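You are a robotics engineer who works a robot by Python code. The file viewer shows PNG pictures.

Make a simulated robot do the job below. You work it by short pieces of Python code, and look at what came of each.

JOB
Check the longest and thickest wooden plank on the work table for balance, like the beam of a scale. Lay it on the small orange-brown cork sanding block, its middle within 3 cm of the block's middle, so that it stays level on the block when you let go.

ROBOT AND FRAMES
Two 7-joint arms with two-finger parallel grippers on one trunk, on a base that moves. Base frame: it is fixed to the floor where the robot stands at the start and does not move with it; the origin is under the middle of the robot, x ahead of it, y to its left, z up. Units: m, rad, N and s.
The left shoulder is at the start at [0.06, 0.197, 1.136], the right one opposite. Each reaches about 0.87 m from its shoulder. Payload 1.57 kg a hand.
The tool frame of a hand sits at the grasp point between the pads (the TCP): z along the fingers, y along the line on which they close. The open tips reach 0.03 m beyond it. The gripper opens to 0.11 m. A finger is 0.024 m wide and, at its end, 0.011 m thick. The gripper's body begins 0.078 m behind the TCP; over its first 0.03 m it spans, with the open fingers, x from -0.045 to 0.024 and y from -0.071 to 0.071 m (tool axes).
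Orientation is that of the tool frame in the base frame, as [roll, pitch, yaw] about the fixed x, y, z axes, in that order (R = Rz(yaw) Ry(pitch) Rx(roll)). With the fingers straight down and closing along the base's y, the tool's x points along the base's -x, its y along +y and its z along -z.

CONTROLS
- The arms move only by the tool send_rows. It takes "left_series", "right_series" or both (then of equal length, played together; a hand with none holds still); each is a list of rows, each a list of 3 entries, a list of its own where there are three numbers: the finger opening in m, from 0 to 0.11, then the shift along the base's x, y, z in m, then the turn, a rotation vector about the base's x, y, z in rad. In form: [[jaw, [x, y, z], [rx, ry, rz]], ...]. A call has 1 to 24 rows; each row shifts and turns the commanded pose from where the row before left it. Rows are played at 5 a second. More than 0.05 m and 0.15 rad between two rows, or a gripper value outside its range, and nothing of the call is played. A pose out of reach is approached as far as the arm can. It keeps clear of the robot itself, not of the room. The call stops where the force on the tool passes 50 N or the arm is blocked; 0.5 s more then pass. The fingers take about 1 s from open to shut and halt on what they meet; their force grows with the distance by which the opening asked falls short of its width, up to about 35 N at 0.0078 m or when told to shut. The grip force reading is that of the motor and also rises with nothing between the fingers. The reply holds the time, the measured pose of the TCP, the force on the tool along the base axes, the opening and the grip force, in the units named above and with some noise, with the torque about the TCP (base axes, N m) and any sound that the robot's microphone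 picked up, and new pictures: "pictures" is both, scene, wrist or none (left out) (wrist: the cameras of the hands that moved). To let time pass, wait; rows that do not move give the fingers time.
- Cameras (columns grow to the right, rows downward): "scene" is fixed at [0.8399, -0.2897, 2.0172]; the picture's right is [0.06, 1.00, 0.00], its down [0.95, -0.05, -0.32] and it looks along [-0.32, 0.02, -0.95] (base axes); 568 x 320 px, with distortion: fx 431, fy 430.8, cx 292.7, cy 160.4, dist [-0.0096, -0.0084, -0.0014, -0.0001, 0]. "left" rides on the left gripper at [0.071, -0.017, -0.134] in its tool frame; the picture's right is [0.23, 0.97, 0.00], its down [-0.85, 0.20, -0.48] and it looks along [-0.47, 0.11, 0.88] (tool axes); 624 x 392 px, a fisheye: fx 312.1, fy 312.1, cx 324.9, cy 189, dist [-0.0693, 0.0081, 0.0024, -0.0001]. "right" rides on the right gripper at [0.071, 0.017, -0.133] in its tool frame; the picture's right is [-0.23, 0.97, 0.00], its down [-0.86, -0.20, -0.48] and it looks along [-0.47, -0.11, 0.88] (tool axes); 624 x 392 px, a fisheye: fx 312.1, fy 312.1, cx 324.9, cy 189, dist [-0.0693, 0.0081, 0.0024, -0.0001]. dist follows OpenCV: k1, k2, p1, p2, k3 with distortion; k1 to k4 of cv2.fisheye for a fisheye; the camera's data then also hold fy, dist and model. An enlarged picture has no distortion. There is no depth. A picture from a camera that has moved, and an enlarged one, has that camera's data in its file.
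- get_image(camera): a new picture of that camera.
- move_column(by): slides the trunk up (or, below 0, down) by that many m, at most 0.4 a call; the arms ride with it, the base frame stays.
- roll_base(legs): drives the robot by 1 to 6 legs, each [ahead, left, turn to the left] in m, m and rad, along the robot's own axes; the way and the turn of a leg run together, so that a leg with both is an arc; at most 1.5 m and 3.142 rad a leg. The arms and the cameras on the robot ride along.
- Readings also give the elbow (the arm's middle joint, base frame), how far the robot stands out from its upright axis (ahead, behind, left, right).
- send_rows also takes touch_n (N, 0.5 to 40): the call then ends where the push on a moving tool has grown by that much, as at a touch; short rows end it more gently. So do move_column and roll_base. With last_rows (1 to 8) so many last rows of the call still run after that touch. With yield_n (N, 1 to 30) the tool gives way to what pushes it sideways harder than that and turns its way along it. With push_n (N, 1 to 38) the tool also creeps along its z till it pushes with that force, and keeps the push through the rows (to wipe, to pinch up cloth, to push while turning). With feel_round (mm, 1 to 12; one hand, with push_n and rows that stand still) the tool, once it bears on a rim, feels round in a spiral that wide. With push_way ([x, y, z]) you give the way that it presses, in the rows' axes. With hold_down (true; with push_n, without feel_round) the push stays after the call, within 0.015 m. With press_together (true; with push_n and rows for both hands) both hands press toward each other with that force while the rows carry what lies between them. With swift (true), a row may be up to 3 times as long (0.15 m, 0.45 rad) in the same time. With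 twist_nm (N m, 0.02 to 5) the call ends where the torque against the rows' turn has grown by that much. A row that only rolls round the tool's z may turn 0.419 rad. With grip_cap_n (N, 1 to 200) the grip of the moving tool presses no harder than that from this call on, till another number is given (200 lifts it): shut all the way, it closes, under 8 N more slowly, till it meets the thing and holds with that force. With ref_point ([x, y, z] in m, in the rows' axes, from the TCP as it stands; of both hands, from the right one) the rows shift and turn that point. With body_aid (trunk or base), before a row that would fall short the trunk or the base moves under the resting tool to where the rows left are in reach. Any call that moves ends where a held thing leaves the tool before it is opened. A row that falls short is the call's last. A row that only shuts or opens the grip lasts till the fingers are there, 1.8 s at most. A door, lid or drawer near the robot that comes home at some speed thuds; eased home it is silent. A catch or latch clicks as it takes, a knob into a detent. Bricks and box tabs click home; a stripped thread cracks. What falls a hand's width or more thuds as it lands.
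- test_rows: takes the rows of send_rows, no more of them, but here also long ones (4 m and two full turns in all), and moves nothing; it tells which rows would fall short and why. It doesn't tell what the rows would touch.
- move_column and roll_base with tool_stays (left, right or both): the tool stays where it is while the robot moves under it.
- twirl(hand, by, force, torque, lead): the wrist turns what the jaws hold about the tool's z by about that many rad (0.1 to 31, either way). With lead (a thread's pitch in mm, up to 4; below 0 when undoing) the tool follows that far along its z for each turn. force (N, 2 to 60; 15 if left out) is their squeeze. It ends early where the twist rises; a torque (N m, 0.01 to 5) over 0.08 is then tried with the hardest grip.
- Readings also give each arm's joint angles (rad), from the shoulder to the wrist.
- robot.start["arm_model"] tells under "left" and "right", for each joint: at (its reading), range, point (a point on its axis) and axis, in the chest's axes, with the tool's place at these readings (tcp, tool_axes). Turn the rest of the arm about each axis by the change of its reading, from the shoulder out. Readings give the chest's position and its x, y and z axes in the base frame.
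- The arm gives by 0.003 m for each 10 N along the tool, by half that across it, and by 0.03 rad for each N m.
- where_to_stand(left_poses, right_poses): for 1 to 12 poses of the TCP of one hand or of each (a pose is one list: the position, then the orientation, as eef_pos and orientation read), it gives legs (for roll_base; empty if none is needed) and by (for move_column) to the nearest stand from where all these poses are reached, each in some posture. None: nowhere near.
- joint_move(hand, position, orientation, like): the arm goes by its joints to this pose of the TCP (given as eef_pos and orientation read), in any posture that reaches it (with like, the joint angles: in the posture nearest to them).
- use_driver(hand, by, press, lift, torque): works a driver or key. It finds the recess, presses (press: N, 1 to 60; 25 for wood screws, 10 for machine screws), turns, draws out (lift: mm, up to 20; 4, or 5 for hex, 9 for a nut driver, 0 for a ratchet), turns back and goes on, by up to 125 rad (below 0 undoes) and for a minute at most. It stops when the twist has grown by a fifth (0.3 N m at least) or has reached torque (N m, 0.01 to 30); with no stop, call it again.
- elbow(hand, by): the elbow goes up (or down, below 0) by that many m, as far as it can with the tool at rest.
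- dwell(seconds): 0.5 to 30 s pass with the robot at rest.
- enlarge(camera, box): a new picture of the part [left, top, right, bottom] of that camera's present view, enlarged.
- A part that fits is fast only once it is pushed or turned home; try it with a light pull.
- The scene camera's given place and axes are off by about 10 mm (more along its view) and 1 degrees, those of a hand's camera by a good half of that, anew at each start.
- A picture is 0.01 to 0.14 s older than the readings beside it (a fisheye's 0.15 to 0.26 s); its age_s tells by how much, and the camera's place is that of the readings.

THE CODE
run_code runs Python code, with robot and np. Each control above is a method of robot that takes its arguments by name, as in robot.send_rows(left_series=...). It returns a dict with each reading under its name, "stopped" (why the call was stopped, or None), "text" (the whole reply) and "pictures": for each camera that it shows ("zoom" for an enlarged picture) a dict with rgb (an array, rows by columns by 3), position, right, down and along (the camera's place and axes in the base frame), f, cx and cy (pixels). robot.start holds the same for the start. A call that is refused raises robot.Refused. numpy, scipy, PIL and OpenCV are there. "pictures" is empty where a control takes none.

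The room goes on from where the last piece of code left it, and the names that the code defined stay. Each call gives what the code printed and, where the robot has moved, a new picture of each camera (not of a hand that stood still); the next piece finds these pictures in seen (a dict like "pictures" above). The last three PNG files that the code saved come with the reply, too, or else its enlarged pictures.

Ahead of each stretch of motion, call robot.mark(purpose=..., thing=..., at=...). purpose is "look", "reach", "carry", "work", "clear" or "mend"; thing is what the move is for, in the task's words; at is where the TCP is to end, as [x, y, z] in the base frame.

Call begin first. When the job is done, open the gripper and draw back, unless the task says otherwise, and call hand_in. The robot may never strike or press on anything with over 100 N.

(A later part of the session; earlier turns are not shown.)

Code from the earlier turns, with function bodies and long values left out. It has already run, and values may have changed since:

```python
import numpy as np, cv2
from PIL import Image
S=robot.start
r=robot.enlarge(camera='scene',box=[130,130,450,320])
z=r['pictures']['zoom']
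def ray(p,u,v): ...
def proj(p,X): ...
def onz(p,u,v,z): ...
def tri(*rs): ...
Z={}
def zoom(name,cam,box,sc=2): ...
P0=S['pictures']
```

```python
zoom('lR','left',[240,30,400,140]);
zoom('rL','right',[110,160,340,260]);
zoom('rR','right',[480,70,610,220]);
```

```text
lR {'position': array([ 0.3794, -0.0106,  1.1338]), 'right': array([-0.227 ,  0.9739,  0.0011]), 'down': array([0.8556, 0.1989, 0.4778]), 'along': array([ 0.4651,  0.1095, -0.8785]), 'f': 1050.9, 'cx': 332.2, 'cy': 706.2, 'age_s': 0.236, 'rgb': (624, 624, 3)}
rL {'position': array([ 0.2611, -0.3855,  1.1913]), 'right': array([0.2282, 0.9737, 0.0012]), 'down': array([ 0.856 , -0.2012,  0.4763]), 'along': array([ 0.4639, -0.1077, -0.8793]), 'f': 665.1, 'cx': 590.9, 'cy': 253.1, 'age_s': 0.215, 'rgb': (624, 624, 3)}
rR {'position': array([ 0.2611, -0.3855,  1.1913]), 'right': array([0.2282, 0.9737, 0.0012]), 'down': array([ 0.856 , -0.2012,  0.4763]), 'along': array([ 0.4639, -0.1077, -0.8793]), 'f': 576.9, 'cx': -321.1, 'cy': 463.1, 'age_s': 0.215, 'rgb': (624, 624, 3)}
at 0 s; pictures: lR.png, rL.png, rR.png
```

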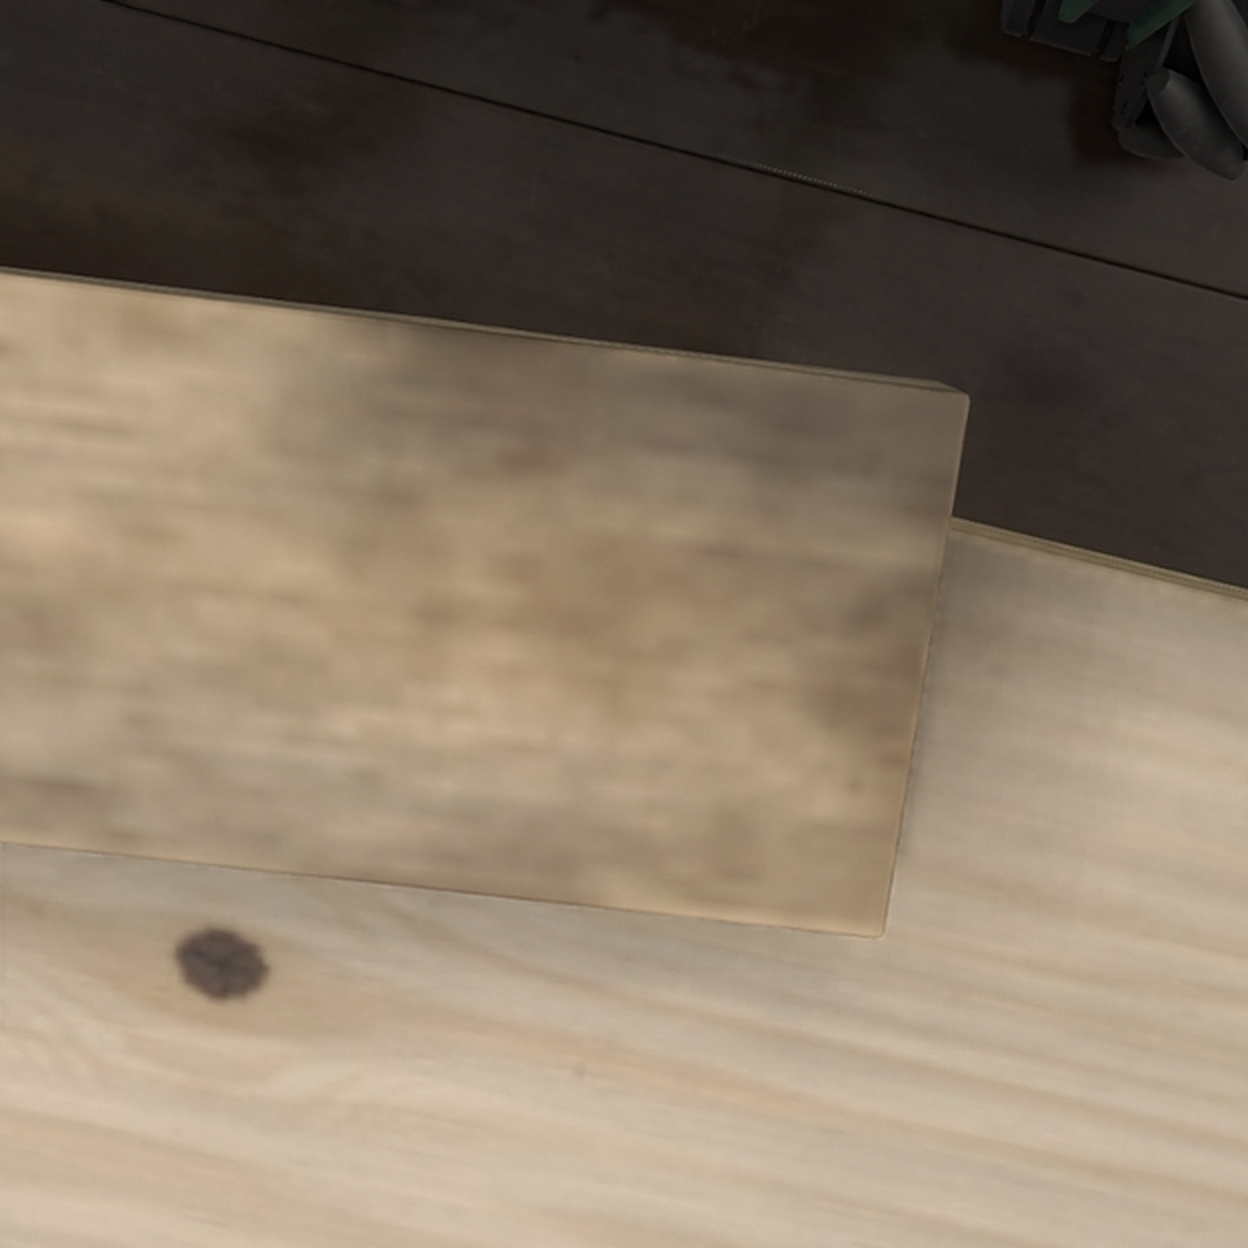

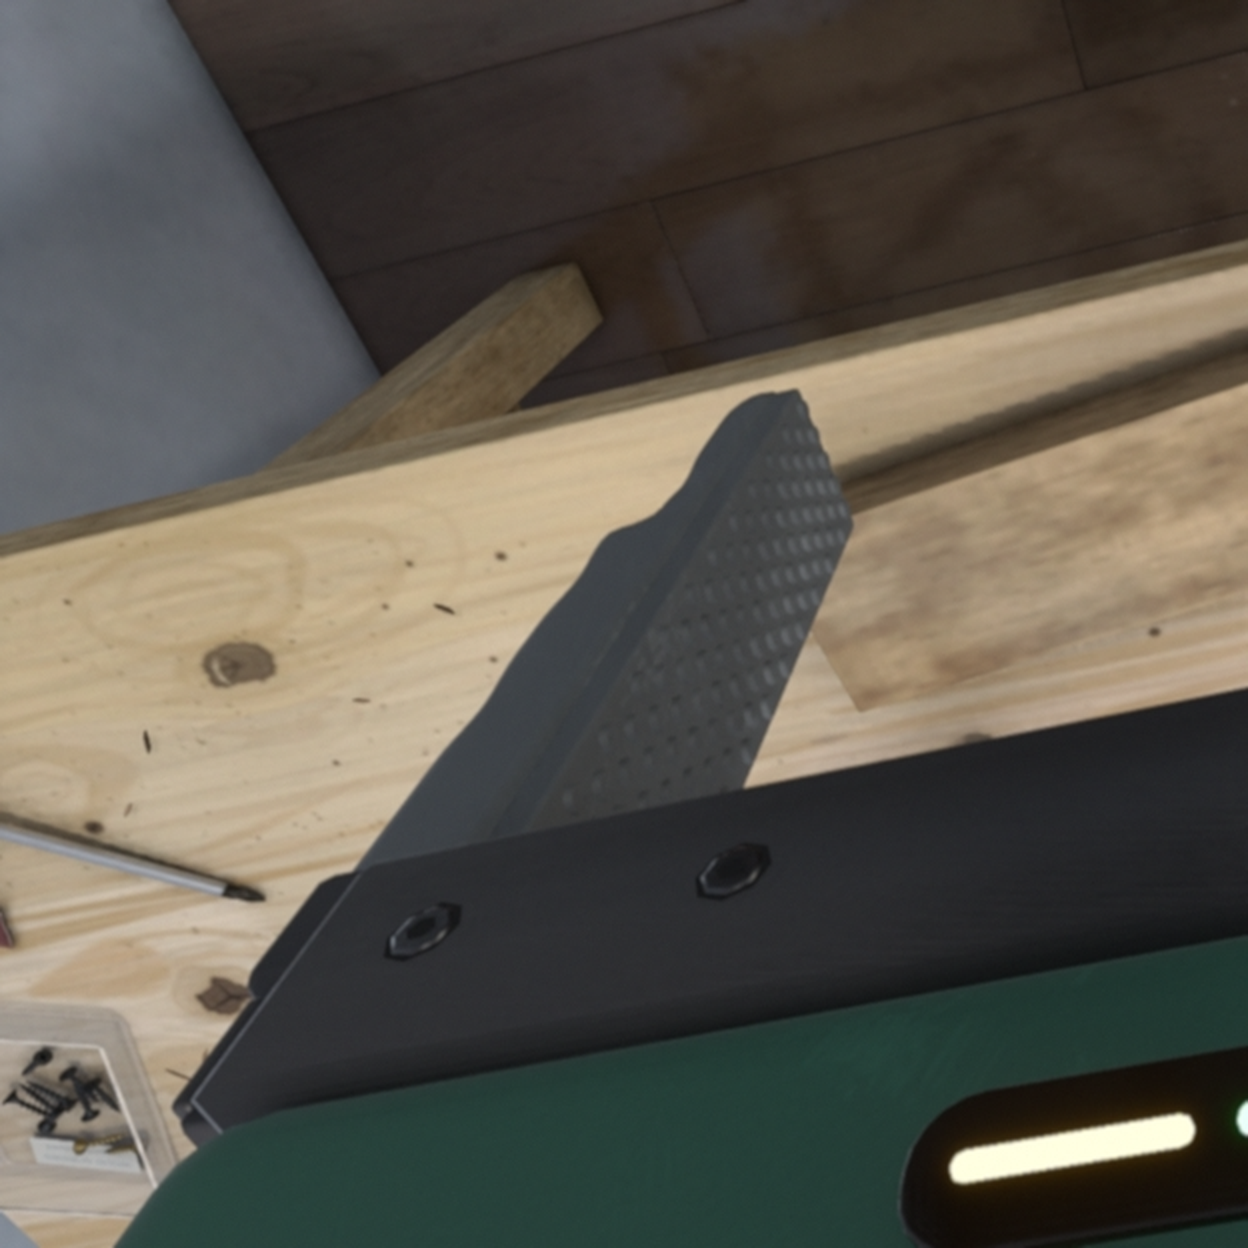

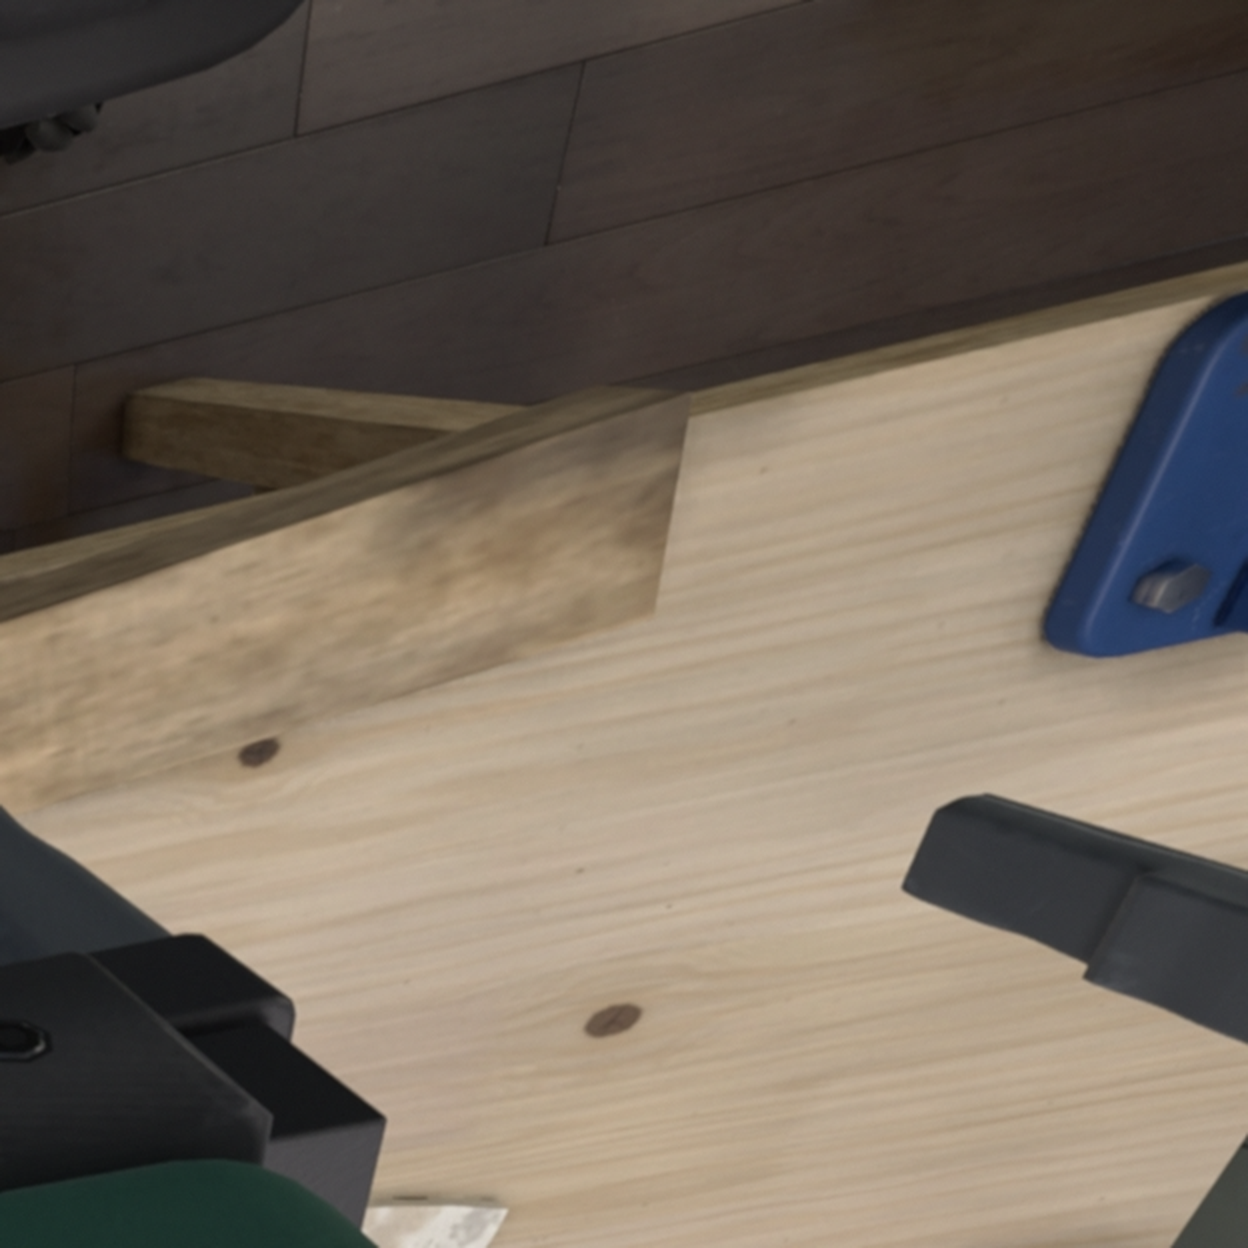

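```python
from scipy.optimize import least_squares
from scipy.spatial.transform import Rotation as Rot
def o2(n,u,v,sc=2): return (Z[n],(u+.5)/sc-.5,(v+.5)/sc-.5)
def o3(n,u,v): return (P0[n],(u+.5)/3-.5,(v+.5)/3-.5)
obs={
'kA':[('s',o2('sR',351,564)),('l',o2('lR',221,963)),('r',o2('rR',259,752))],
'kB':[('s',o3('scene',1309,748)),('l',o3('left',1083,776)),('r',o2('rR',613,1020))],
'kC':[('s',o2('sL',801,561)),('l',o2('lblock',395,341)),('r',o2('rL',1154,632))],
'kD':[('s',o3('scene',356,581)),('r',o2('rL',238,664))],
'kE':[('s',o2('sR',960,275)),('l',o3('left',1221,299)),('r',o2('rR',764,469))],
'kF':[('s',o2('sblock',138,226)),('l',o2('lblock',625,591))],
'C1':[('s',o2('sR',707,81)),('l',o2('lR',969,396)),('r',o2('rR',691,394))],
'C2':[('s',o2('sR',777,364)),('l',o2('lR',883,937)),('r',o2('rR',654,613))],
'C3':[('s',o2('sL',332,499)),('r',o2('rL',861,711)),('l',o3('left',37,348))],
'C4':[('s',o2('sL',308,201))],
'B1':[('s',o2('sblock',303,330)),('l',o2('lblock',698,712))],
}
for k,v in obs.items():
    if len(v)>1: print(k,tri(*[ray(*o) for c,o in v]))
names=list(obs)
ci={'s':0,'l':1,'r':2}
def cray(x,c,o):
    O,d=ray(*o);q=x[6*ci[c]:6*ci[c]+6]
    return O+q[:3],Rot.from_rotvec(q[3:]).apply(d)
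def res(x):
    r=[]
    for c,(sp,sr) in {'s':(.008,.012),'l':(.004,.007),'r':(.004,.007)}.items():
        q=x[6*ci[c]:6*ci[c]+6];r+=list(q[:3]/sp)+list(q[3:]/sr)
    zt,zp=x[18:20]
    for i,n in enumerate(names):
        X=x[20+3*i:23+3*i]
        for c,o in obs[n]:
            O,d=cray(x,c,o);w=(X-O)/np.linalg.norm(X-O)
            r+=list(np.cross(w,d)/(0.0007 if c=='s' else 0.002))
        if n[0]=='k': r.append((X[2]-zt)/.0003)
        if n[0]=='C': r.append((X[2]-zp)/.0003)
    for n,c,o in [('C2','s',o2('sR',748,403)),('C1','l',o2('lR',938,381)),('C1','r',o2('rR',597,386)),('C3','s',o2('sL',359,528))]:
        i=names.index(n);X=x[20+3*i:23+3*i].copy();X[2]=zt
        O,d=cray(x,c,o);w=(X-O)/np.linalg.norm(X-O)
        r+=list(np.cross(w,d)/(0.0007 if c=='s' else 0.002))
    return np.array(r)
x0=np.r_[np.zeros(18),.8,.83,np.concatenate([onz(*obs[n][0][1],.8) for n in names])]
sol=least_squares(res,x0);xs=sol.x
print(sol.cost,xs[:18].reshape(3,6),xs[18:20])
cov=np.linalg.inv(sol.jac.T@sol.jac);sd=np.sqrt(np.diag(cov))
PT={n:xs[20+3*i:23+3*i] for i,n in enumerate(names)}
for i,n in enumerate(names):print(n,PT[n],sd[20+3*i:23+3*i])
for a,b in [('C1','C2'),('C3','C4'),('C1','C4'),('C2','C3')]:print(a,b,np.linalg.norm(PT[a]-PT[b]))
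def son(o,z):
    O,d=cray(xs,'s',o);return O+d*(z-O[2])/d[2]
bc=[son(o2('sblock',*p),PT['B1'][2]) for p in [(300,329),(659,62),(809,262),(452,536)]]
print(np.array(bc),np.mean(bc,0),[np.linalg.norm(bc[i]-bc[i-1]) for i in range(4)])
```

```text
kA (array([ 0.5168, -0.0521,  0.7297]), [np.float64(0.01701842612972164), np.float64(0.015700701825132515), np.float64(0.0059900374743361105)])
kB (array([0.7054, 0.1372, 0.7262]), [np.float64(0.005544542032287723), np.float64(0.009792408774803283), np.float64(0.008498819008116982)])
kC (array([ 0.5543, -0.4561,  0.7573]), [np.float64(0.02156001179483953), np.float64(0.014006553758431755), np.float64(0.012602374299880391)])
kD (array([ 0.4804, -0.8098,  0.7519]), [np.float64(0.012672262719210368), np.float64(0.012672262719210637)])
kE (array([0.4428, 0.1339, 0.7075]), [np.float64(0.008779112642798547), np.float64(0.011620527275856458), np.float64(0.004034633806142863)])
kF (array([ 0.6458, -0.4008,  0.769 ]), [np.float64(0.015022362205091034), np.float64(0.015022362205091124)])
C1 (array([0.3943, 0.0566, 0.7504]), [np.float64(0.014748211233411199), np.float64(0.01621221947028676), np.float64(0.0025751309505902776)])
C2 (array([0.4775, 0.0661, 0.7505]), [np.float64(0.010684873142830658), np.float64(0.01232736502466435), np.float64(0.004512232198577744)])
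C3 (array([ 0.539 , -0.5645,  0.7946]), [np.float64(0.020746526318215105), np.float64(0.012291996750434627), np.float64(0.012876745713133431)])
B1 (array([ 0.6775, -0.3605,  0.7946]), [np.float64(0.014394365280438711), np.float64(0.014394365280438587)])
13.633863216304336 [[-0.006  -0.0051 -0.0001 -0.0065  0.0144  0.0203]
 [ 0.0025 -0.0003 -0.0102  0.0006  0.004  -0.0014]
 [-0.001   0.0016  0.0102  0.0074 -0.0047 -0.0007]] [0.7615 0.794 ]
kA [ 0.5019 -0.062   0.7615] [0.0034 0.0034 0.005 ]
kB [0.6769 0.1149 0.7615] [0.0043 0.0044 0.005 ]
kC [ 0.5476 -0.4586  0.7615] [0.0037 0.0038 0.005 ]
kD [ 0.4758 -0.8184  0.7615] [0.0044 0.0063 0.005 ]
kE [0.4302 0.1027 0.7615] [0.0035 0.0042 0.005 ]
kF [ 0.634  -0.4092  0.7615] [0.004  0.0038 0.005 ]
C1 [0.386  0.0349 0.794 ] [0.0033 0.0037 0.0048]
C2 [0.4629 0.0442 0.794 ] [0.0034 0.0038 0.0048]
C3 [ 0.5349 -0.5701  0.794 ] [0.0039 0.0044 0.0048]
C4 [ 0.4582 -0.579   0.794 ] [0.0038 0.0045 0.0048]
B1 [ 0.6646 -0.3673  0.7884] [0.004  0.0036 0.0051]
C1 C2 0.07740594415088221
C3 C4 0.07724816761525015
C1 C4 0.6180505720418392
C2 C3 0.6185577392760567
[[ 0.6643 -0.3681  0.7884]
 [ 0.6032 -0.2797  0.7884]
 [ 0.6529 -0.2456  0.7884]
 [ 0.7139 -0.333   0.7884]] [ 0.6586 -0.3066  0.7884] [np.float64(0.060773617753775606), np.float64(0.10744839027692882), np.float64(0.06018505192395112), np.float64(0.10661961591313363)]
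at 0 s; pictures: none, as the robot has not moved
```

```python
zoom('sfR','scene',[200,72,295,126]);
zoom('lf','left',[180,100,460,230]);
zoom('rf','right',[190,100,470,230]);
```

```text
sfR {'position': array([ 0.8399, -0.2897,  2.0172]), 'right': array([0.056 , 0.9984, 0.    ]), 'down': array([ 0.9459, -0.0531, -0.3201]), 'along': array([-0.3196,  0.0179, -0.9474]), 'f': 2548.8, 'cx': 551.1, 'cy': 522.6, 'age_s': 0.034, 'rgb': (319, 568, 3)}
lf {'position': array([ 0.3794, -0.0106,  1.1338]), 'right': array([-0.227 ,  0.9739,  0.0011]), 'down': array([0.8556, 0.1989, 0.4778]), 'along': array([ 0.4651,  0.1095, -0.8785]), 'f': 613.4, 'cx': 324.8, 'cy': 367.1, 'age_s': 0.236, 'rgb': (624, 624, 3)}
rf {'position': array([ 0.2611, -0.3855,  1.1913]), 'right': array([0.2282, 0.9737, 0.0012]), 'down': array([ 0.856 , -0.2012,  0.4763]), 'along': array([ 0.4639, -0.1077, -0.8793]), 'f': 613.4, 'cx': 298.2, 'cy': 367.2, 'age_s': 0.215, 'rgb': (624, 624, 3)}
at 0 s; pictures: sfR.png, lf.png, rf.png
```

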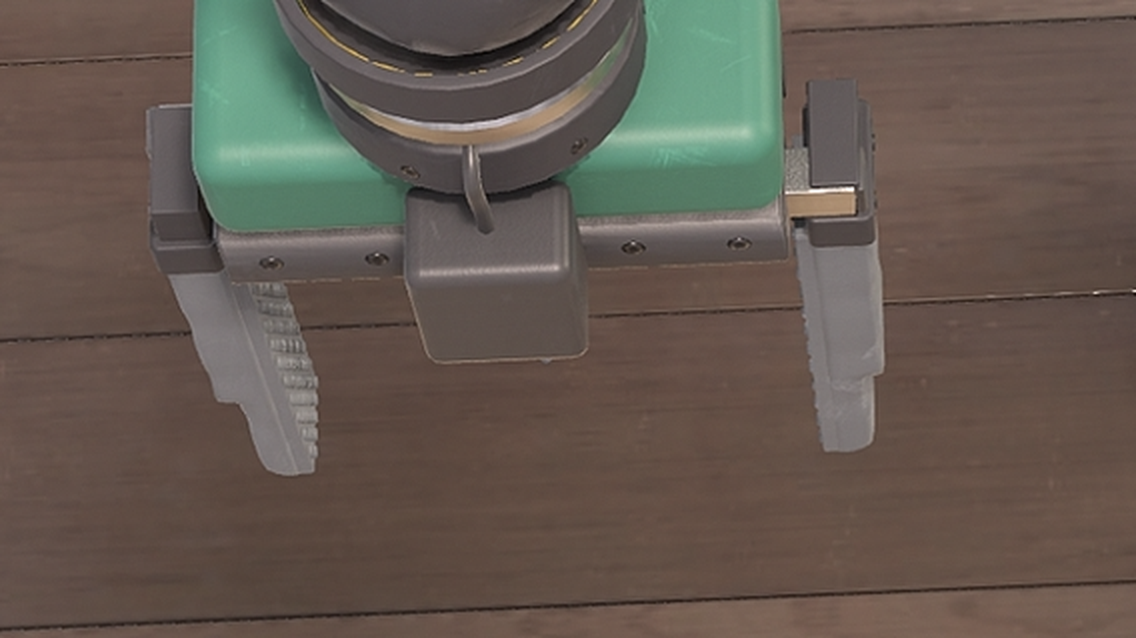

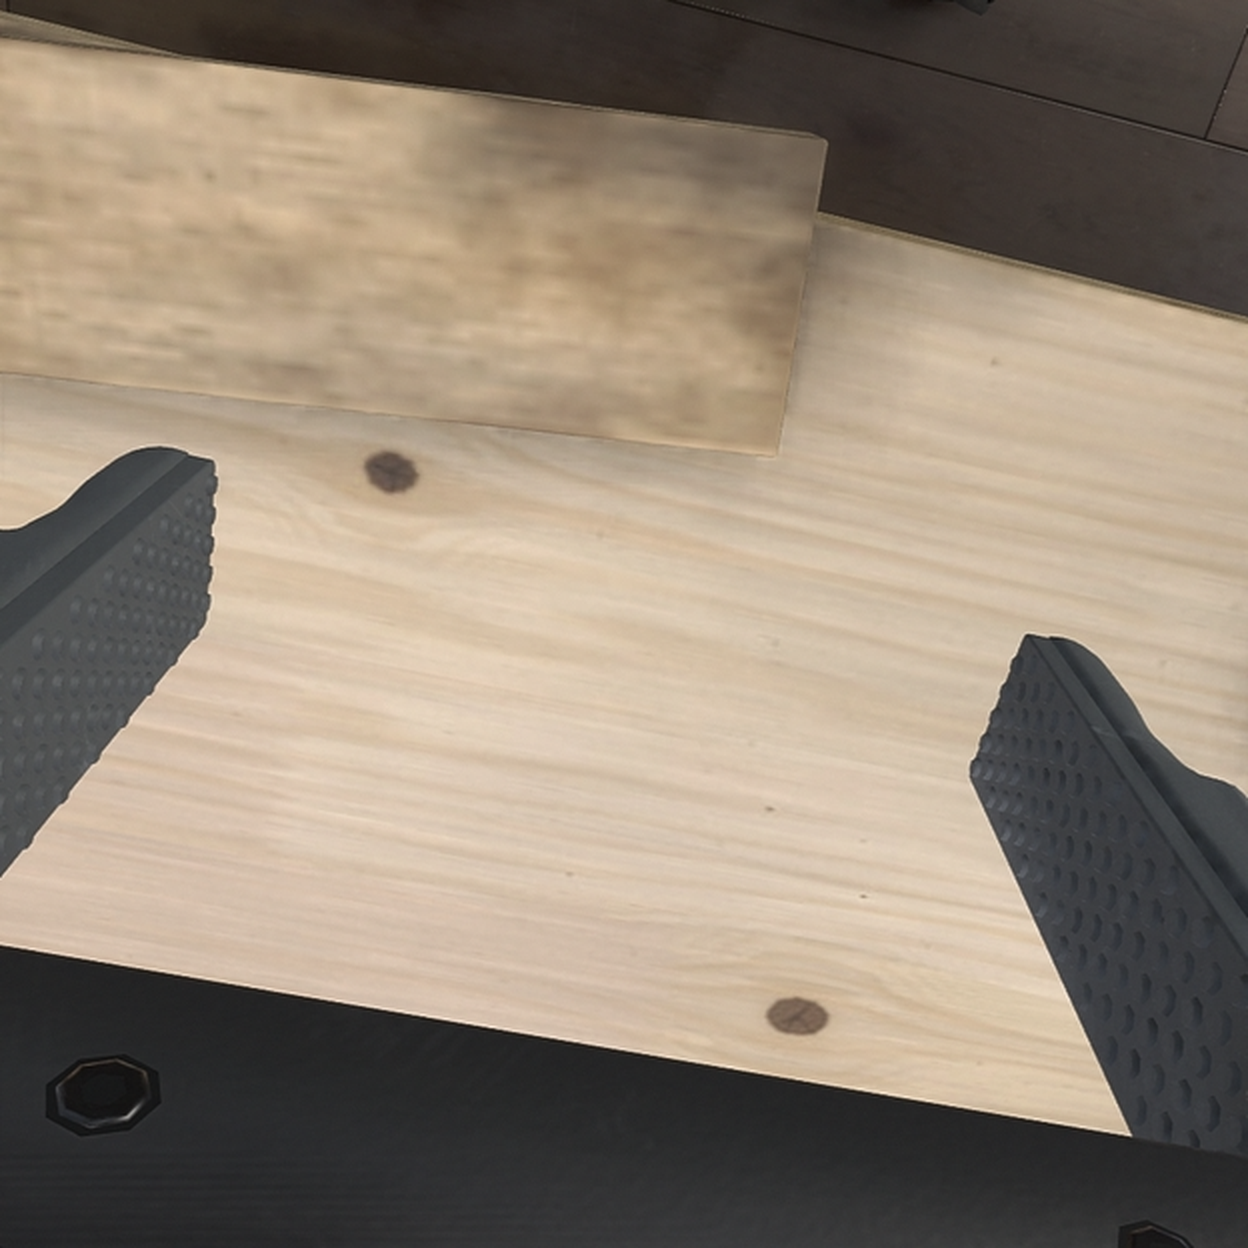

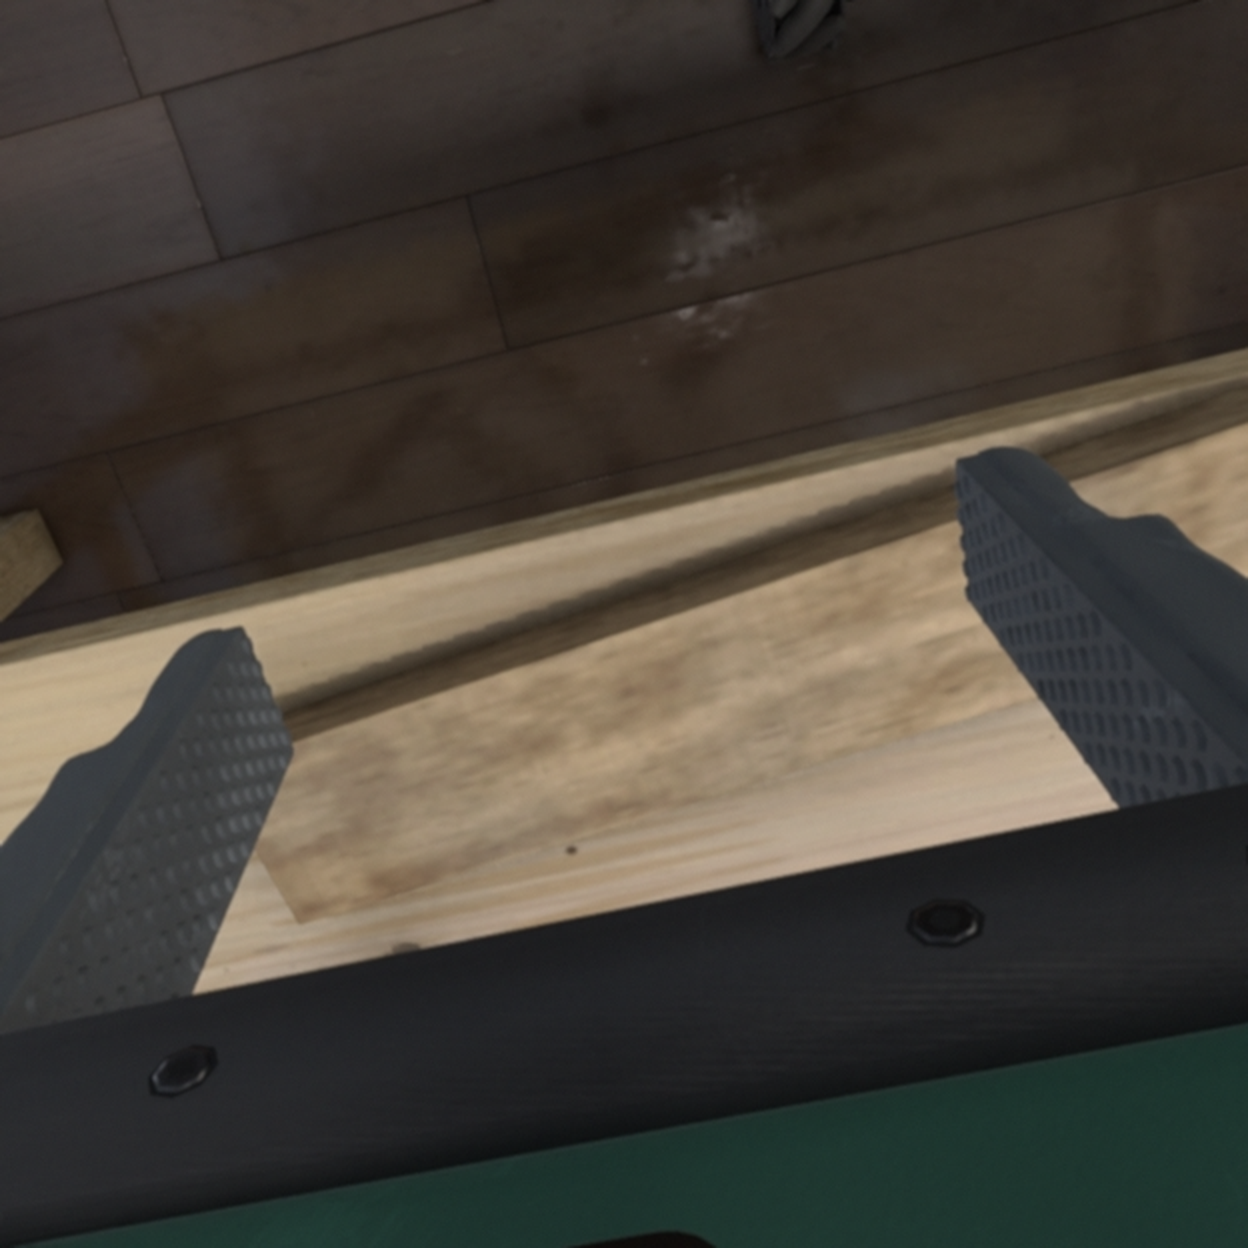

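```python
def Rm(o): return Rot.from_euler('xyz',o).as_matrix()
TL=(np.array(S['left_eef_pos']),Rm(S['left_orientation']));TR=(np.array(S['right_eef_pos']),Rm(S['right_orientation']))
fing=[('l',TL,1,-1,o2('lf',214,461)),('l',TL,-1,-1,o2('lf',207,624)),('l',TL,1,1,o2('lf',1027,635)),('l',TL,-1,1,o2('lf',970,777)),
('r',TR,1,-1,o2('rf',243,628)),('r',TR,-1,-1,o2('rf',293,753)),('r',TR,1,1,o2('rf',957,461)),('r',TR,-1,1,o2('rf',967,597)),
('s',TR,-1,-1,o2('sfR',314,472)),('s',TR,-1,1,o2('sfR',823,451)),('s',TL,-1,-1,o2('sR',520,133)),('s',TL,-1,1,o2('sR',1018,111))]
scr=[('l',TL,[(343,734),(597,814),(1321,922),(1519,923)],'left'),('r',TR,[(512,824),(681,805),(1228,704),(1444,649)],'right')]
N=len(x0)
def ang(x,c,o,X,s):
    O,d=cray(x,c,o);w=(X-O)/np.linalg.norm(X-O);return list(np.cross(w,d)/s)
def res2(x):
    r=list(res(x[:N]));w,h,t,sx,sz,y1,y2=x[N:N+7]
    r+=[(w-.012)/.001,(h-.055)/.0007,(t-.03)/.001]
    for c,T,a,b,o in fing: r+=ang(x,c,o,T[0]+T[1]@[a*w,b*h,t],.0012 if c=='s' else .003)
    for c,T,ps,n in scr:
        for p,y in zip(ps,[-y2,-y1,y1,y2]): r+=ang(x,c,o3(n,*p),T[0]+T[1]@[sx,y,sz],.004)
    return np.array(r)
sol=least_squares(res2,np.r_[xs[:N],.012,.055,.03,.024,-.085,.03,.055]);xs=sol.x
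print(sol.cost,xs[:18].reshape(3,6),xs[18:20],xs[N:])
cov=np.linalg.inv(sol.jac.T@sol.jac);sd=np.sqrt(np.diag(cov))
PT={n:xs[20+3*i:23+3*i] for i,n in enumerate(names)}
for i,n in enumerate(names):print(n,PT[n],sd[20+3*i:23+3*i])
for a,b in [('C1','C2'),('C3','C4'),('C1','C4'),('C2','C3')]:print(a,b,np.linalg.norm(PT[a]-PT[b]))
bc=[son(o2('sblock',*p),PT['B1'][2]) for p in [(300,329),(659,62),(809,262),(452,536)]]
print(np.array(bc),np.mean(bc,0),[np.linalg.norm(bc[i]-bc[i-1]) for i in range(4)])
pc=np.mean([PT['C%d'%i] for i in (1,2,3,4)],0);ax=PT['C1']+PT['C2']-PT['C3']-PT['C4'];ax/=np.linalg.norm(ax)
print(pc,ax,np.degrees(np.arctan2(ax[1],ax[0])))
zoom('sframe','scene',[130,205,335,320]);
zoom('scloth','scene',[280,205,485,320]);
```

```text
25.434373612058515 [[-0.0048 -0.0034  0.0182 -0.0091  0.0109  0.0154]
 [ 0.0032  0.0071 -0.0098 -0.0044  0.0042 -0.0081]
 [-0.0026  0.0003  0.0156  0.0083 -0.0001 -0.0054]] [0.7583 0.7919] [ 0.0115  0.0554  0.0306  0.0235 -0.0855  0.0248  0.0452]
kA [ 0.5036 -0.0581  0.7583] [0.0011 0.0007 0.0022]
kB [0.6818 0.1201 0.7583] [0.0015 0.0012 0.0022]
kC [ 0.548  -0.4617  0.7583] [0.0014 0.0012 0.0022]
kD [ 0.4731 -0.8272  0.7583] [0.0018 0.0026 0.0022]
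kE [0.4319 0.1091 0.7583] [0.0011 0.0011 0.0022]
kF [ 0.6358 -0.4117  0.7583] [0.0015 0.0013 0.0022]
C1 [0.387  0.0407 0.7919] [0.0009 0.0008 0.0022]
C2 [0.4646 0.0497 0.7919] [0.001  0.0008 0.0022]
C3 [ 0.5343 -0.5748  0.7919] [0.0014 0.0014 0.0022]
C4 [ 0.4563 -0.5832  0.7919] [0.0016 0.0017 0.0022]
B1 [ 0.6671 -0.3692  0.7854] [0.0014 0.0012 0.0027]
C1 C2 0.07815147051121367
C3 C4 0.07846748739247215
C1 C4 0.627831911453337
C2 C3 0.6283762522144407
[[ 0.6667 -0.3701  0.7854]
 [ 0.6051 -0.2798  0.7854]
 [ 0.6557 -0.2454  0.7854]
 [ 0.7173 -0.3346  0.7854]] [ 0.6612 -0.3075  0.7854] [np.float64(0.06179595150618551), np.float64(0.10921964518416587), np.float64(0.061174972735291336), np.float64(0.10838471492497427)]
[ 0.4606 -0.2669  0.7919] [-0.1107  0.9939  0.    ] 96.35682666598704
sframe {'position': array([ 0.8399, -0.2897,  2.0172]), 'right': array([0.056 , 0.9984, 0.    ]), 'down': array([ 0.9459, -0.0531, -0.3201]), 'along': array([-0.3196,  0.0179, -0.9474]), 'f': 1186.7, 'cx': 450.5, 'cy': -123.0, 'age_s': 0.034, 'rgb': (319, 568, 3)}
scloth {'position': array([ 0.8399, -0.2897,  2.0172]), 'right': array([0.056 , 0.9984, 0.    ]), 'down': array([ 0.9459, -0.0531, -0.3201]), 'along': array([-0.3196,  0.0179, -0.9474]), 'f': 1185.0, 'cx': 35.6, 'cy': -122.9, 'age_s': 0.034, 'rgb': (319, 568, 3)}
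at 0 s; pictures: sframe.png, scloth.png
```

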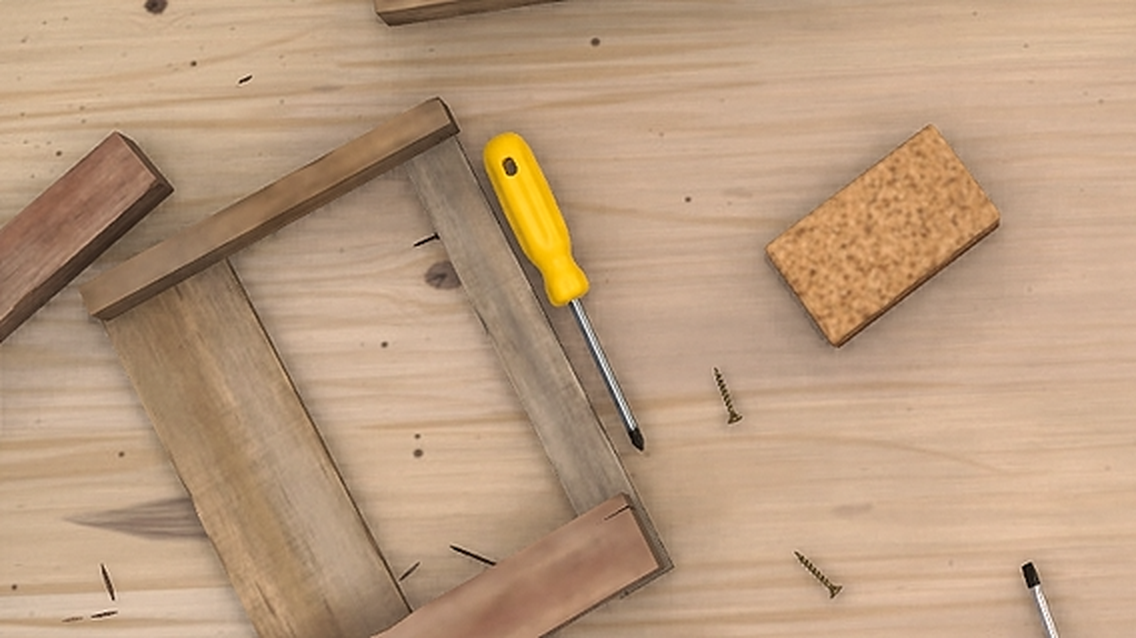

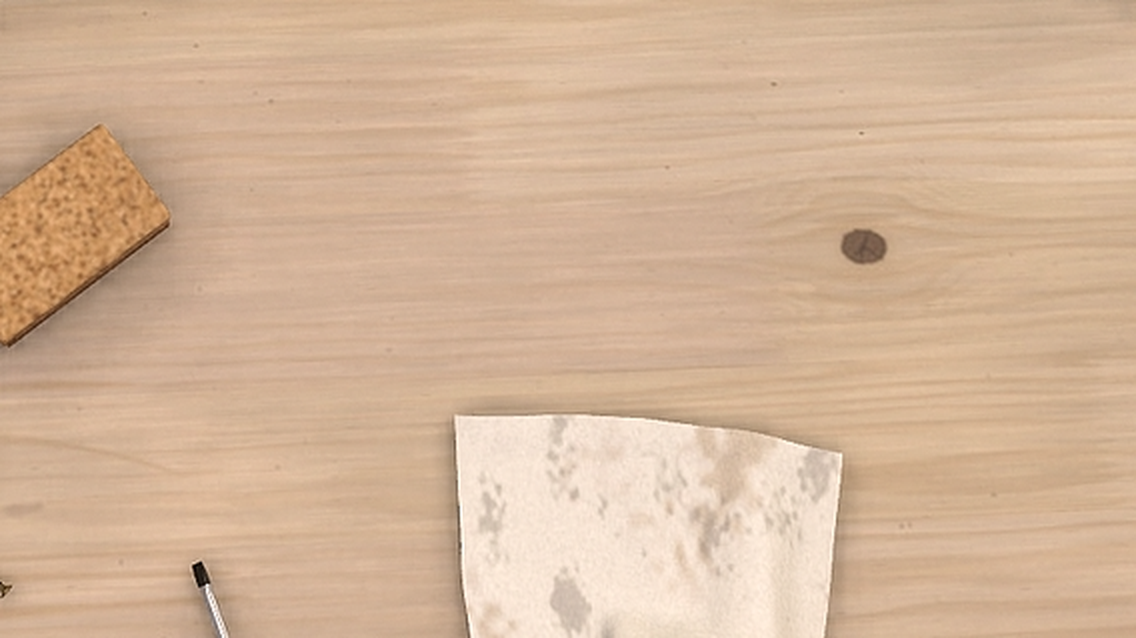

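```python
def corr_scene(p):
    q=xs[:6];R=Rot.from_rotvec(q[3:]);p=dict(p);p['position']=p['position']+q[:3]
    for k in('right','down','along'):p[k]=R.apply(p[k])
    return p
def projN(p,X):
    d=X-p['position'];c=np.stack([d@p['right'],d@p['down'],d@p['along']],-1)
    bad=c[:,2]<1e-3
    if p.get('model')=='fisheye':
        K=np.array([[p['f'],0,p['cx']],[0,p['fy'],p['cy']],[0,0,1.]])
        uv=cv2.fisheye.projectPoints(c.reshape(-1,1,3),np.zeros(3),np.zeros(3),K,np.array(p['dist'],float))[0][:,0]
    elif p.get('model')=='radial':
        K=np.array([[p['f'],0,p['cx']],[0,p['fy'],p['cy']],[0,0,1.]])
        uv=cv2.projectPoints(c.reshape(-1,1,3),np.zeros(3),np.zeros(3),K,np.array(p['dist'],float))[0][:,0]
    else: uv=np.stack([p['cx']+p['f']*c[:,0]/c[:,2],p['cy']+p['f']*c[:,1]/c[:,2]],-1)
    uv[bad]=-100
    return uv
def top(p,z):
    X,Y=np.meshgrid(np.arange(.3,1.1,.001),np.arange(-.8,.25,.001),indexing='ij')
    uv=projN(p,np.stack([X.ravel(),Y.ravel(),np.full(X.size,z)],-1)).reshape(*X.shape,2).astype(np.float32)
    return cv2.remap(p['rgb'],uv[...,0],uv[...,1],cv2.INTER_CUBIC)
def rect(c,deg,L=.628,W=.078):
    a=np.array([np.cos(np.radians(deg)),np.sin(np.radians(deg))]);n=np.array([-a[1],a[0]])
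    return np.array([c[:2]+s*a*L/2+t*n*W/2 for s,t in[(1,1),(1,-1),(-1,-1),(-1,1)]])
def draw(im,pts,col):
    cv2.polylines(im,[np.round(np.stack([(pts[:,1]+.8)*1000,(pts[:,0]-.3)*1000],-1)).astype(np.int32)],True,col,1)
BC=np.mean(bc,0)
im=top(corr_scene(P0['scene']),.78)
draw(im,rect(BC,48),(255,0,0));draw(im,rect(pc,96.36),(0,0,255))
Image.fromarray(im).save('top.png')
p0=np.array(S['right_eef_pos'])
pre=np.array([pc[0],pc[1],.90]);g=np.array([pc[0],pc[1],.796])
rows=[[.11,list(pre-p0),[0,0,np.radians(96.36)]],[.11,list(g-pre),[0,0,0]],[.11,[0,0,.07],[0,0,0]],[.11,[BC[0]-pc[0],BC[1]-pc[1],0],[0,0,np.radians(-48.36)]],[.11,[0,0,-.05],[0,0,0]],[.11,[0,0,.1],[0,0,0]]]
print(robot.test_rows(right_series=rows)['text'])
ya=np.radians(96.36)-np.pi;yb=np.radians(48)-np.pi
print(robot.where_to_stand(right_poses=[[*g,np.pi,0,ya],[BC[0],BC[1],.815,np.pi,0,yb],[BC[0]+.02,BC[1],.815,np.pi,0,yb]])['text'])
```

```text
every row is in reach
legs: [[0.15, 0.0, 0.0]]
by: 0.0
at 0 s; pictures: scene, top.png
```

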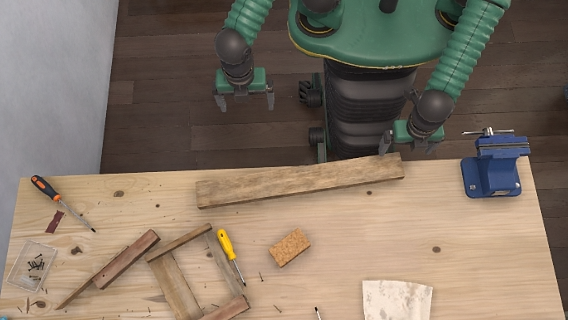

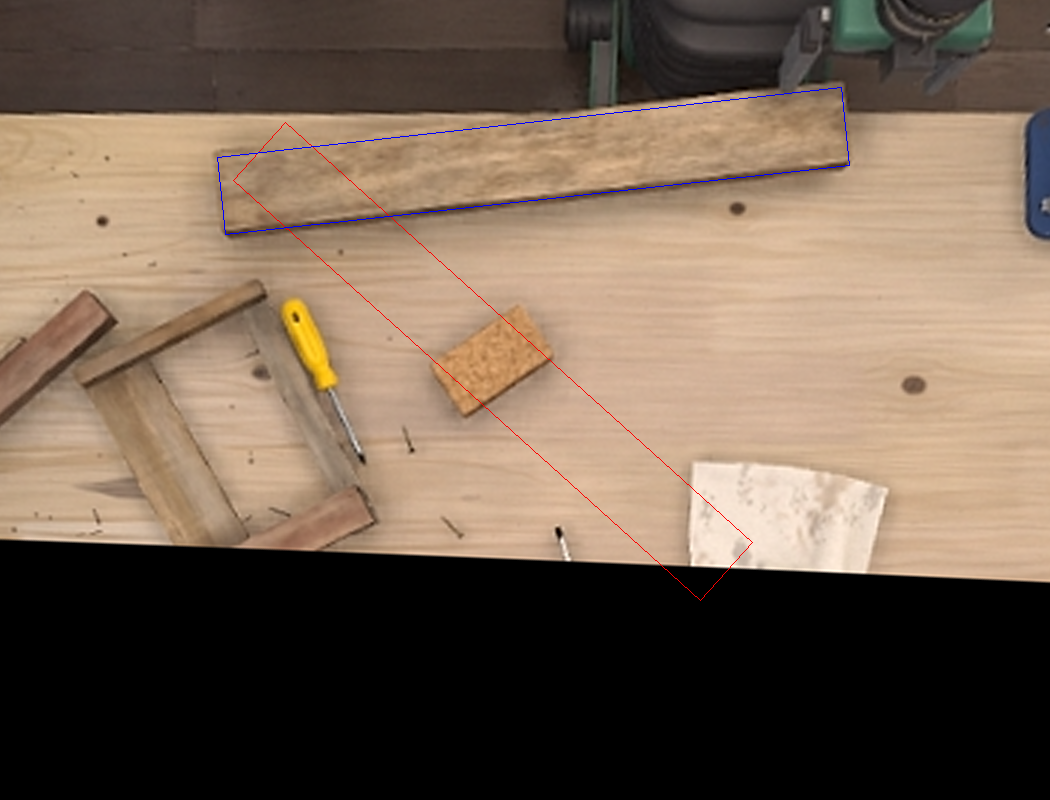

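```python
for dx in (0,.01,.02,.03,.05):
    rows=[[.11,list(pre-p0),[0,0,np.radians(96.36)]],[.11,list(g-pre),[0,0,0]],[.11,[0,0,.07],[0,0,0]],[.11,[BC[0]-pc[0]+dx,BC[1]-pc[1],0],[0,0,np.radians(-48.36)]],[.11,[0,0,-.05],[0,0,0]],[.11,[0,0,.1],[0,0,0]]]
    print(dx,robot.test_rows(right_series=rows)['text'])
print(robot.where_to_stand(right_poses=[[*g,np.pi,0,ya],[BC[0],BC[1],.82,np.pi,0,yb]])['text'])
```

```text
0 every row is in reach
0.01 every row is in reach
0.02 right hand would fall short: row 4, 5, 6 (row 4: the arm is stretched; short by 0.007 m and 0.017 rad; no clear posture reaches the last pose from here; it does with the base 0.1 m ahead and 0.0 to the left; it does with the tool turned by [-0.175, -0.192, 0.0] rad about the base axes; with body_aid the robot looks for a place from which the rows are in reach)
0.03 right hand would fall short: row 4, 5, 6 (row 4: the arm is stretched; short by 0.017 m and 0.052 rad; no clear posture reaches the last pose from here; it does with the base 0.1 m ahead and 0.0 to the left; it does with the tool turned by [0.017, -0.262, 0.0] rad about the base axes; with body_aid the robot looks for a place from which the rows are in reach)
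0.05 right hand would fall short: row 4, 5, 6 (row 4: the arm is stretched; short by 0.037 m and 0.122 rad; no clear posture reaches the last pose from here; it does with the base 0.1 m ahead and 0.0 to the left; it does with the tool turned by [-0.349, -0.384, 0.0] rad about the base axes; with body_aid the robot looks for a place from which the rows are in reach)
legs: [[0.15, 0.0, 0.0]]
by: 0.0
at 0 s; pictures: scene
```

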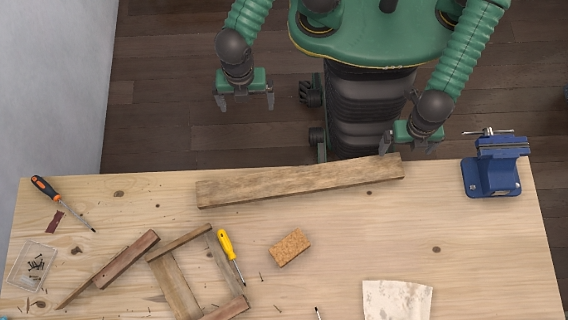

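```python
def path(p_from,p_to,rotvec,jaw,n,via=None):
    p_from=np.array(p_from,float);p_to=np.array(p_to,float)
    t=np.linspace(0,1,n+1);s=.35*t+.65*(3*t**2-2*t**3)
    if via is None: P=p_from+np.outer(s,p_to-p_from)
    else:
        C=[p_from]+[np.array(v,float) for v in via]+[p_to];m=len(C)-1
        from math import comb
        P=sum(np.outer(comb(m,i)*s**i*(1-s)**(m-i),C[i]) for i in range(m+1))
    return [[float(jaw),[float(a) for a in P[i+1]-P[i]],[float(a) for a in np.array(rotvec)*(s[i+1]-s[i])]] for i in range(n)]
def Rdown(deg): return Rot.from_euler('xyz',[np.pi,0,np.radians(deg)-np.pi])
def turn(r,deg): return (Rdown(deg)*Rot.from_euler('xyz',r['right_orientation']).inv()).as_rotvec()
robot.mark(purpose='reach',thing='longest and thickest wooden plank',at=[float(a) for a in g])
r=robot.roll_base(legs=[[0.1,0,0]]);print(r['text'])
if r['stopped'] is None:
    pre=np.array([pc[0],pc[1],.89])
    r=robot.send_rows(right_series=path(r['right_eef_pos'],pre,turn(r,96.36),.11,16));print(r['text'])
```

```text
time: 1.6
left_eef_pos: [0.5509, 0.0055, 0.9992]
left_orientation: [3.14, -0.003, -3.141]
left_force: [0.2, -0.4, 0.1]
left_moment: [-0.03, 0.05, 0.01]
left_grip_width: 0.1102
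left_gripper_force: 0.1
left_joint angles: [-0.339, 0.443, 0.145, 1.777, -0.077, 0.929, 0.517]
left_elbow: [0.313, 0.1369, 1.4025]
right_eef_pos: [0.4325, -0.4011, 1.0598]
right_orientation: [3.141, -0.004, 3.141]
right_force: [-0.7, 0.4, 0.3]
right_moment: [0.0, 0.01, 0.0]
right_grip_width: 0.1098
right_gripper_force: 0.1
right_joint angles: [0.611, 0.073, -0.033, 2.07, 0.003, 0.998, -0.646]
right_elbow: [0.206, -0.2305, 1.4446]
trunk travel left (down, up): [-0.631, 0.359]
robot x, y, heading: [0.099, -0.0024, 0.0]
stands out: [0.506, 0.295, 0.281, 0.472]
chest position: [0.1032, -0.0014, 1.1359]
chest axes: [[1.0, 0.0001, -0.0032], [-0.0001, 1.0, 0.0013], [0.0032, -0.0013, 1.0]]
time: 5.8
left_eef_pos: [0.549, 0.0064, 0.9998]
left_orientation: [3.14, -0.002, -3.141]
left_force: [-0.4, 0.1, 0.5]
left_moment: [-0.01, 0.02, 0.0]
left_grip_width: 0.1102
left_gripper_force: 0.0
left_joint angles: [-0.34, 0.442, 0.145, 1.778, -0.077, 0.927, 0.517]
left_elbow: [0.313, 0.1369, 1.4025]
right_eef_pos: [0.4585, -0.2658, 0.8928]
right_orientation: [-3.139, 0.006, -1.463]
right_force: [-0.4, 0.6, 0.2]
right_moment: [0.01, 0.01, 0.03]
right_grip_width: 0.1098
right_gripper_force: 0.1
right_joint angles: [0.456, 0.408, 0.248, 2.349, -0.237, 0.401, -1.688]
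right_elbow: [0.3007, -0.2562, 1.4065]
right joints allow a turn about the tool's z of: [4.712, -2.094]
trunk travel left (down, up): [-0.631, 0.359]
robot x, y, heading: [0.0988, -0.0024, 0.0]
stands out: [0.505, 0.295, 0.282, 0.363]
chest position: [0.1015, -0.0011, 1.136]
chest axes: [[1.0, 0.0, -0.002], [0.0, 1.0, 0.001], [0.002, -0.001, 1.0]]
at 6 s; pictures: scene, right, left
```

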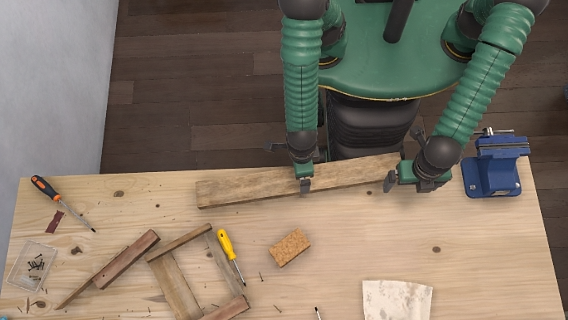

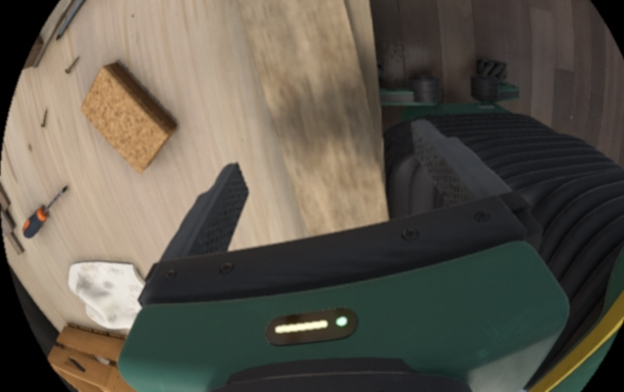

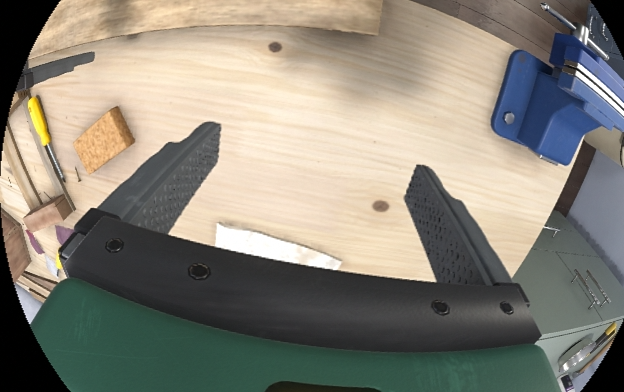

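```python
P1=dict(seen);r1=r
def corr_hand(p,r,hand):
    T0=TL if hand=='left' else TR;q=xs[6:12] if hand=='left' else xs[12:18]
    D=Rm(r[hand+'_orientation'])@T0[1].T
    R=Rot.from_rotvec(D@q[3:]);p=dict(p);p['position']=p['position']+D@q[:3]
    for k in('right','down','along'):p[k]=R.apply(p[k])
    return p
def overlay(p,polys,name,sc=2):
    im=np.array(Image.fromarray(p['rgb']).resize((p['rgb'].shape[1]*sc,p['rgb'].shape[0]*sc),Image.LANCZOS))
    for poly,col in polys:
        poly=np.array(poly);pts=np.concatenate([np.linspace(poly[i-1],poly[i],60) for i in range(len(poly))])
        for u,v in (projN(p,pts)+.5)*sc-.5:
            if 0<=u<im.shape[1] and 0<=v<im.shape[0]: cv2.circle(im,(int(round(u)),int(round(v))),1,col,-1)
    Image.fromarray(im).save(name)
pl=[PT['C%d'%i] for i in (1,2,3,4)]
overlay(corr_hand(P1['right'],r1,'right'),[(pl,(255,0,0)),(bc,(0,0,255)),(np.c_[rect(BC,48),np.full(4,.76)],(0,255,0))],'ov.png',3)
zoom('rblock','right',[70,50,190,180]);
zoom('rcloth','right',[55,240,160,340]);
```

```text
rblock {'position': array([ 0.4517, -0.3401,  1.0244]), 'right': array([-0.993 ,  0.1188, -0.0008]), 'down': array([0.1034, 0.868 , 0.4857]), 'along': array([ 0.0584,  0.4822, -0.8742]), 'f': 724.4, 'cx': 963.0, 'cy': 585.8, 'age_s': 0.207, 'rgb': (624, 624, 3)}
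rcloth {'position': array([ 0.4517, -0.3401,  1.0244]), 'right': array([-0.993 ,  0.1188, -0.0008]), 'down': array([0.1034, 0.868 , 0.4857]), 'along': array([ 0.0584,  0.4822, -0.8742]), 'f': 658.5, 'cx': 1022.7, 'cy': -35.9, 'age_s': 0.207, 'rgb': (624, 624, 3)}
at 6 s; pictures: ov.png, rblock.png, rcloth.png
```

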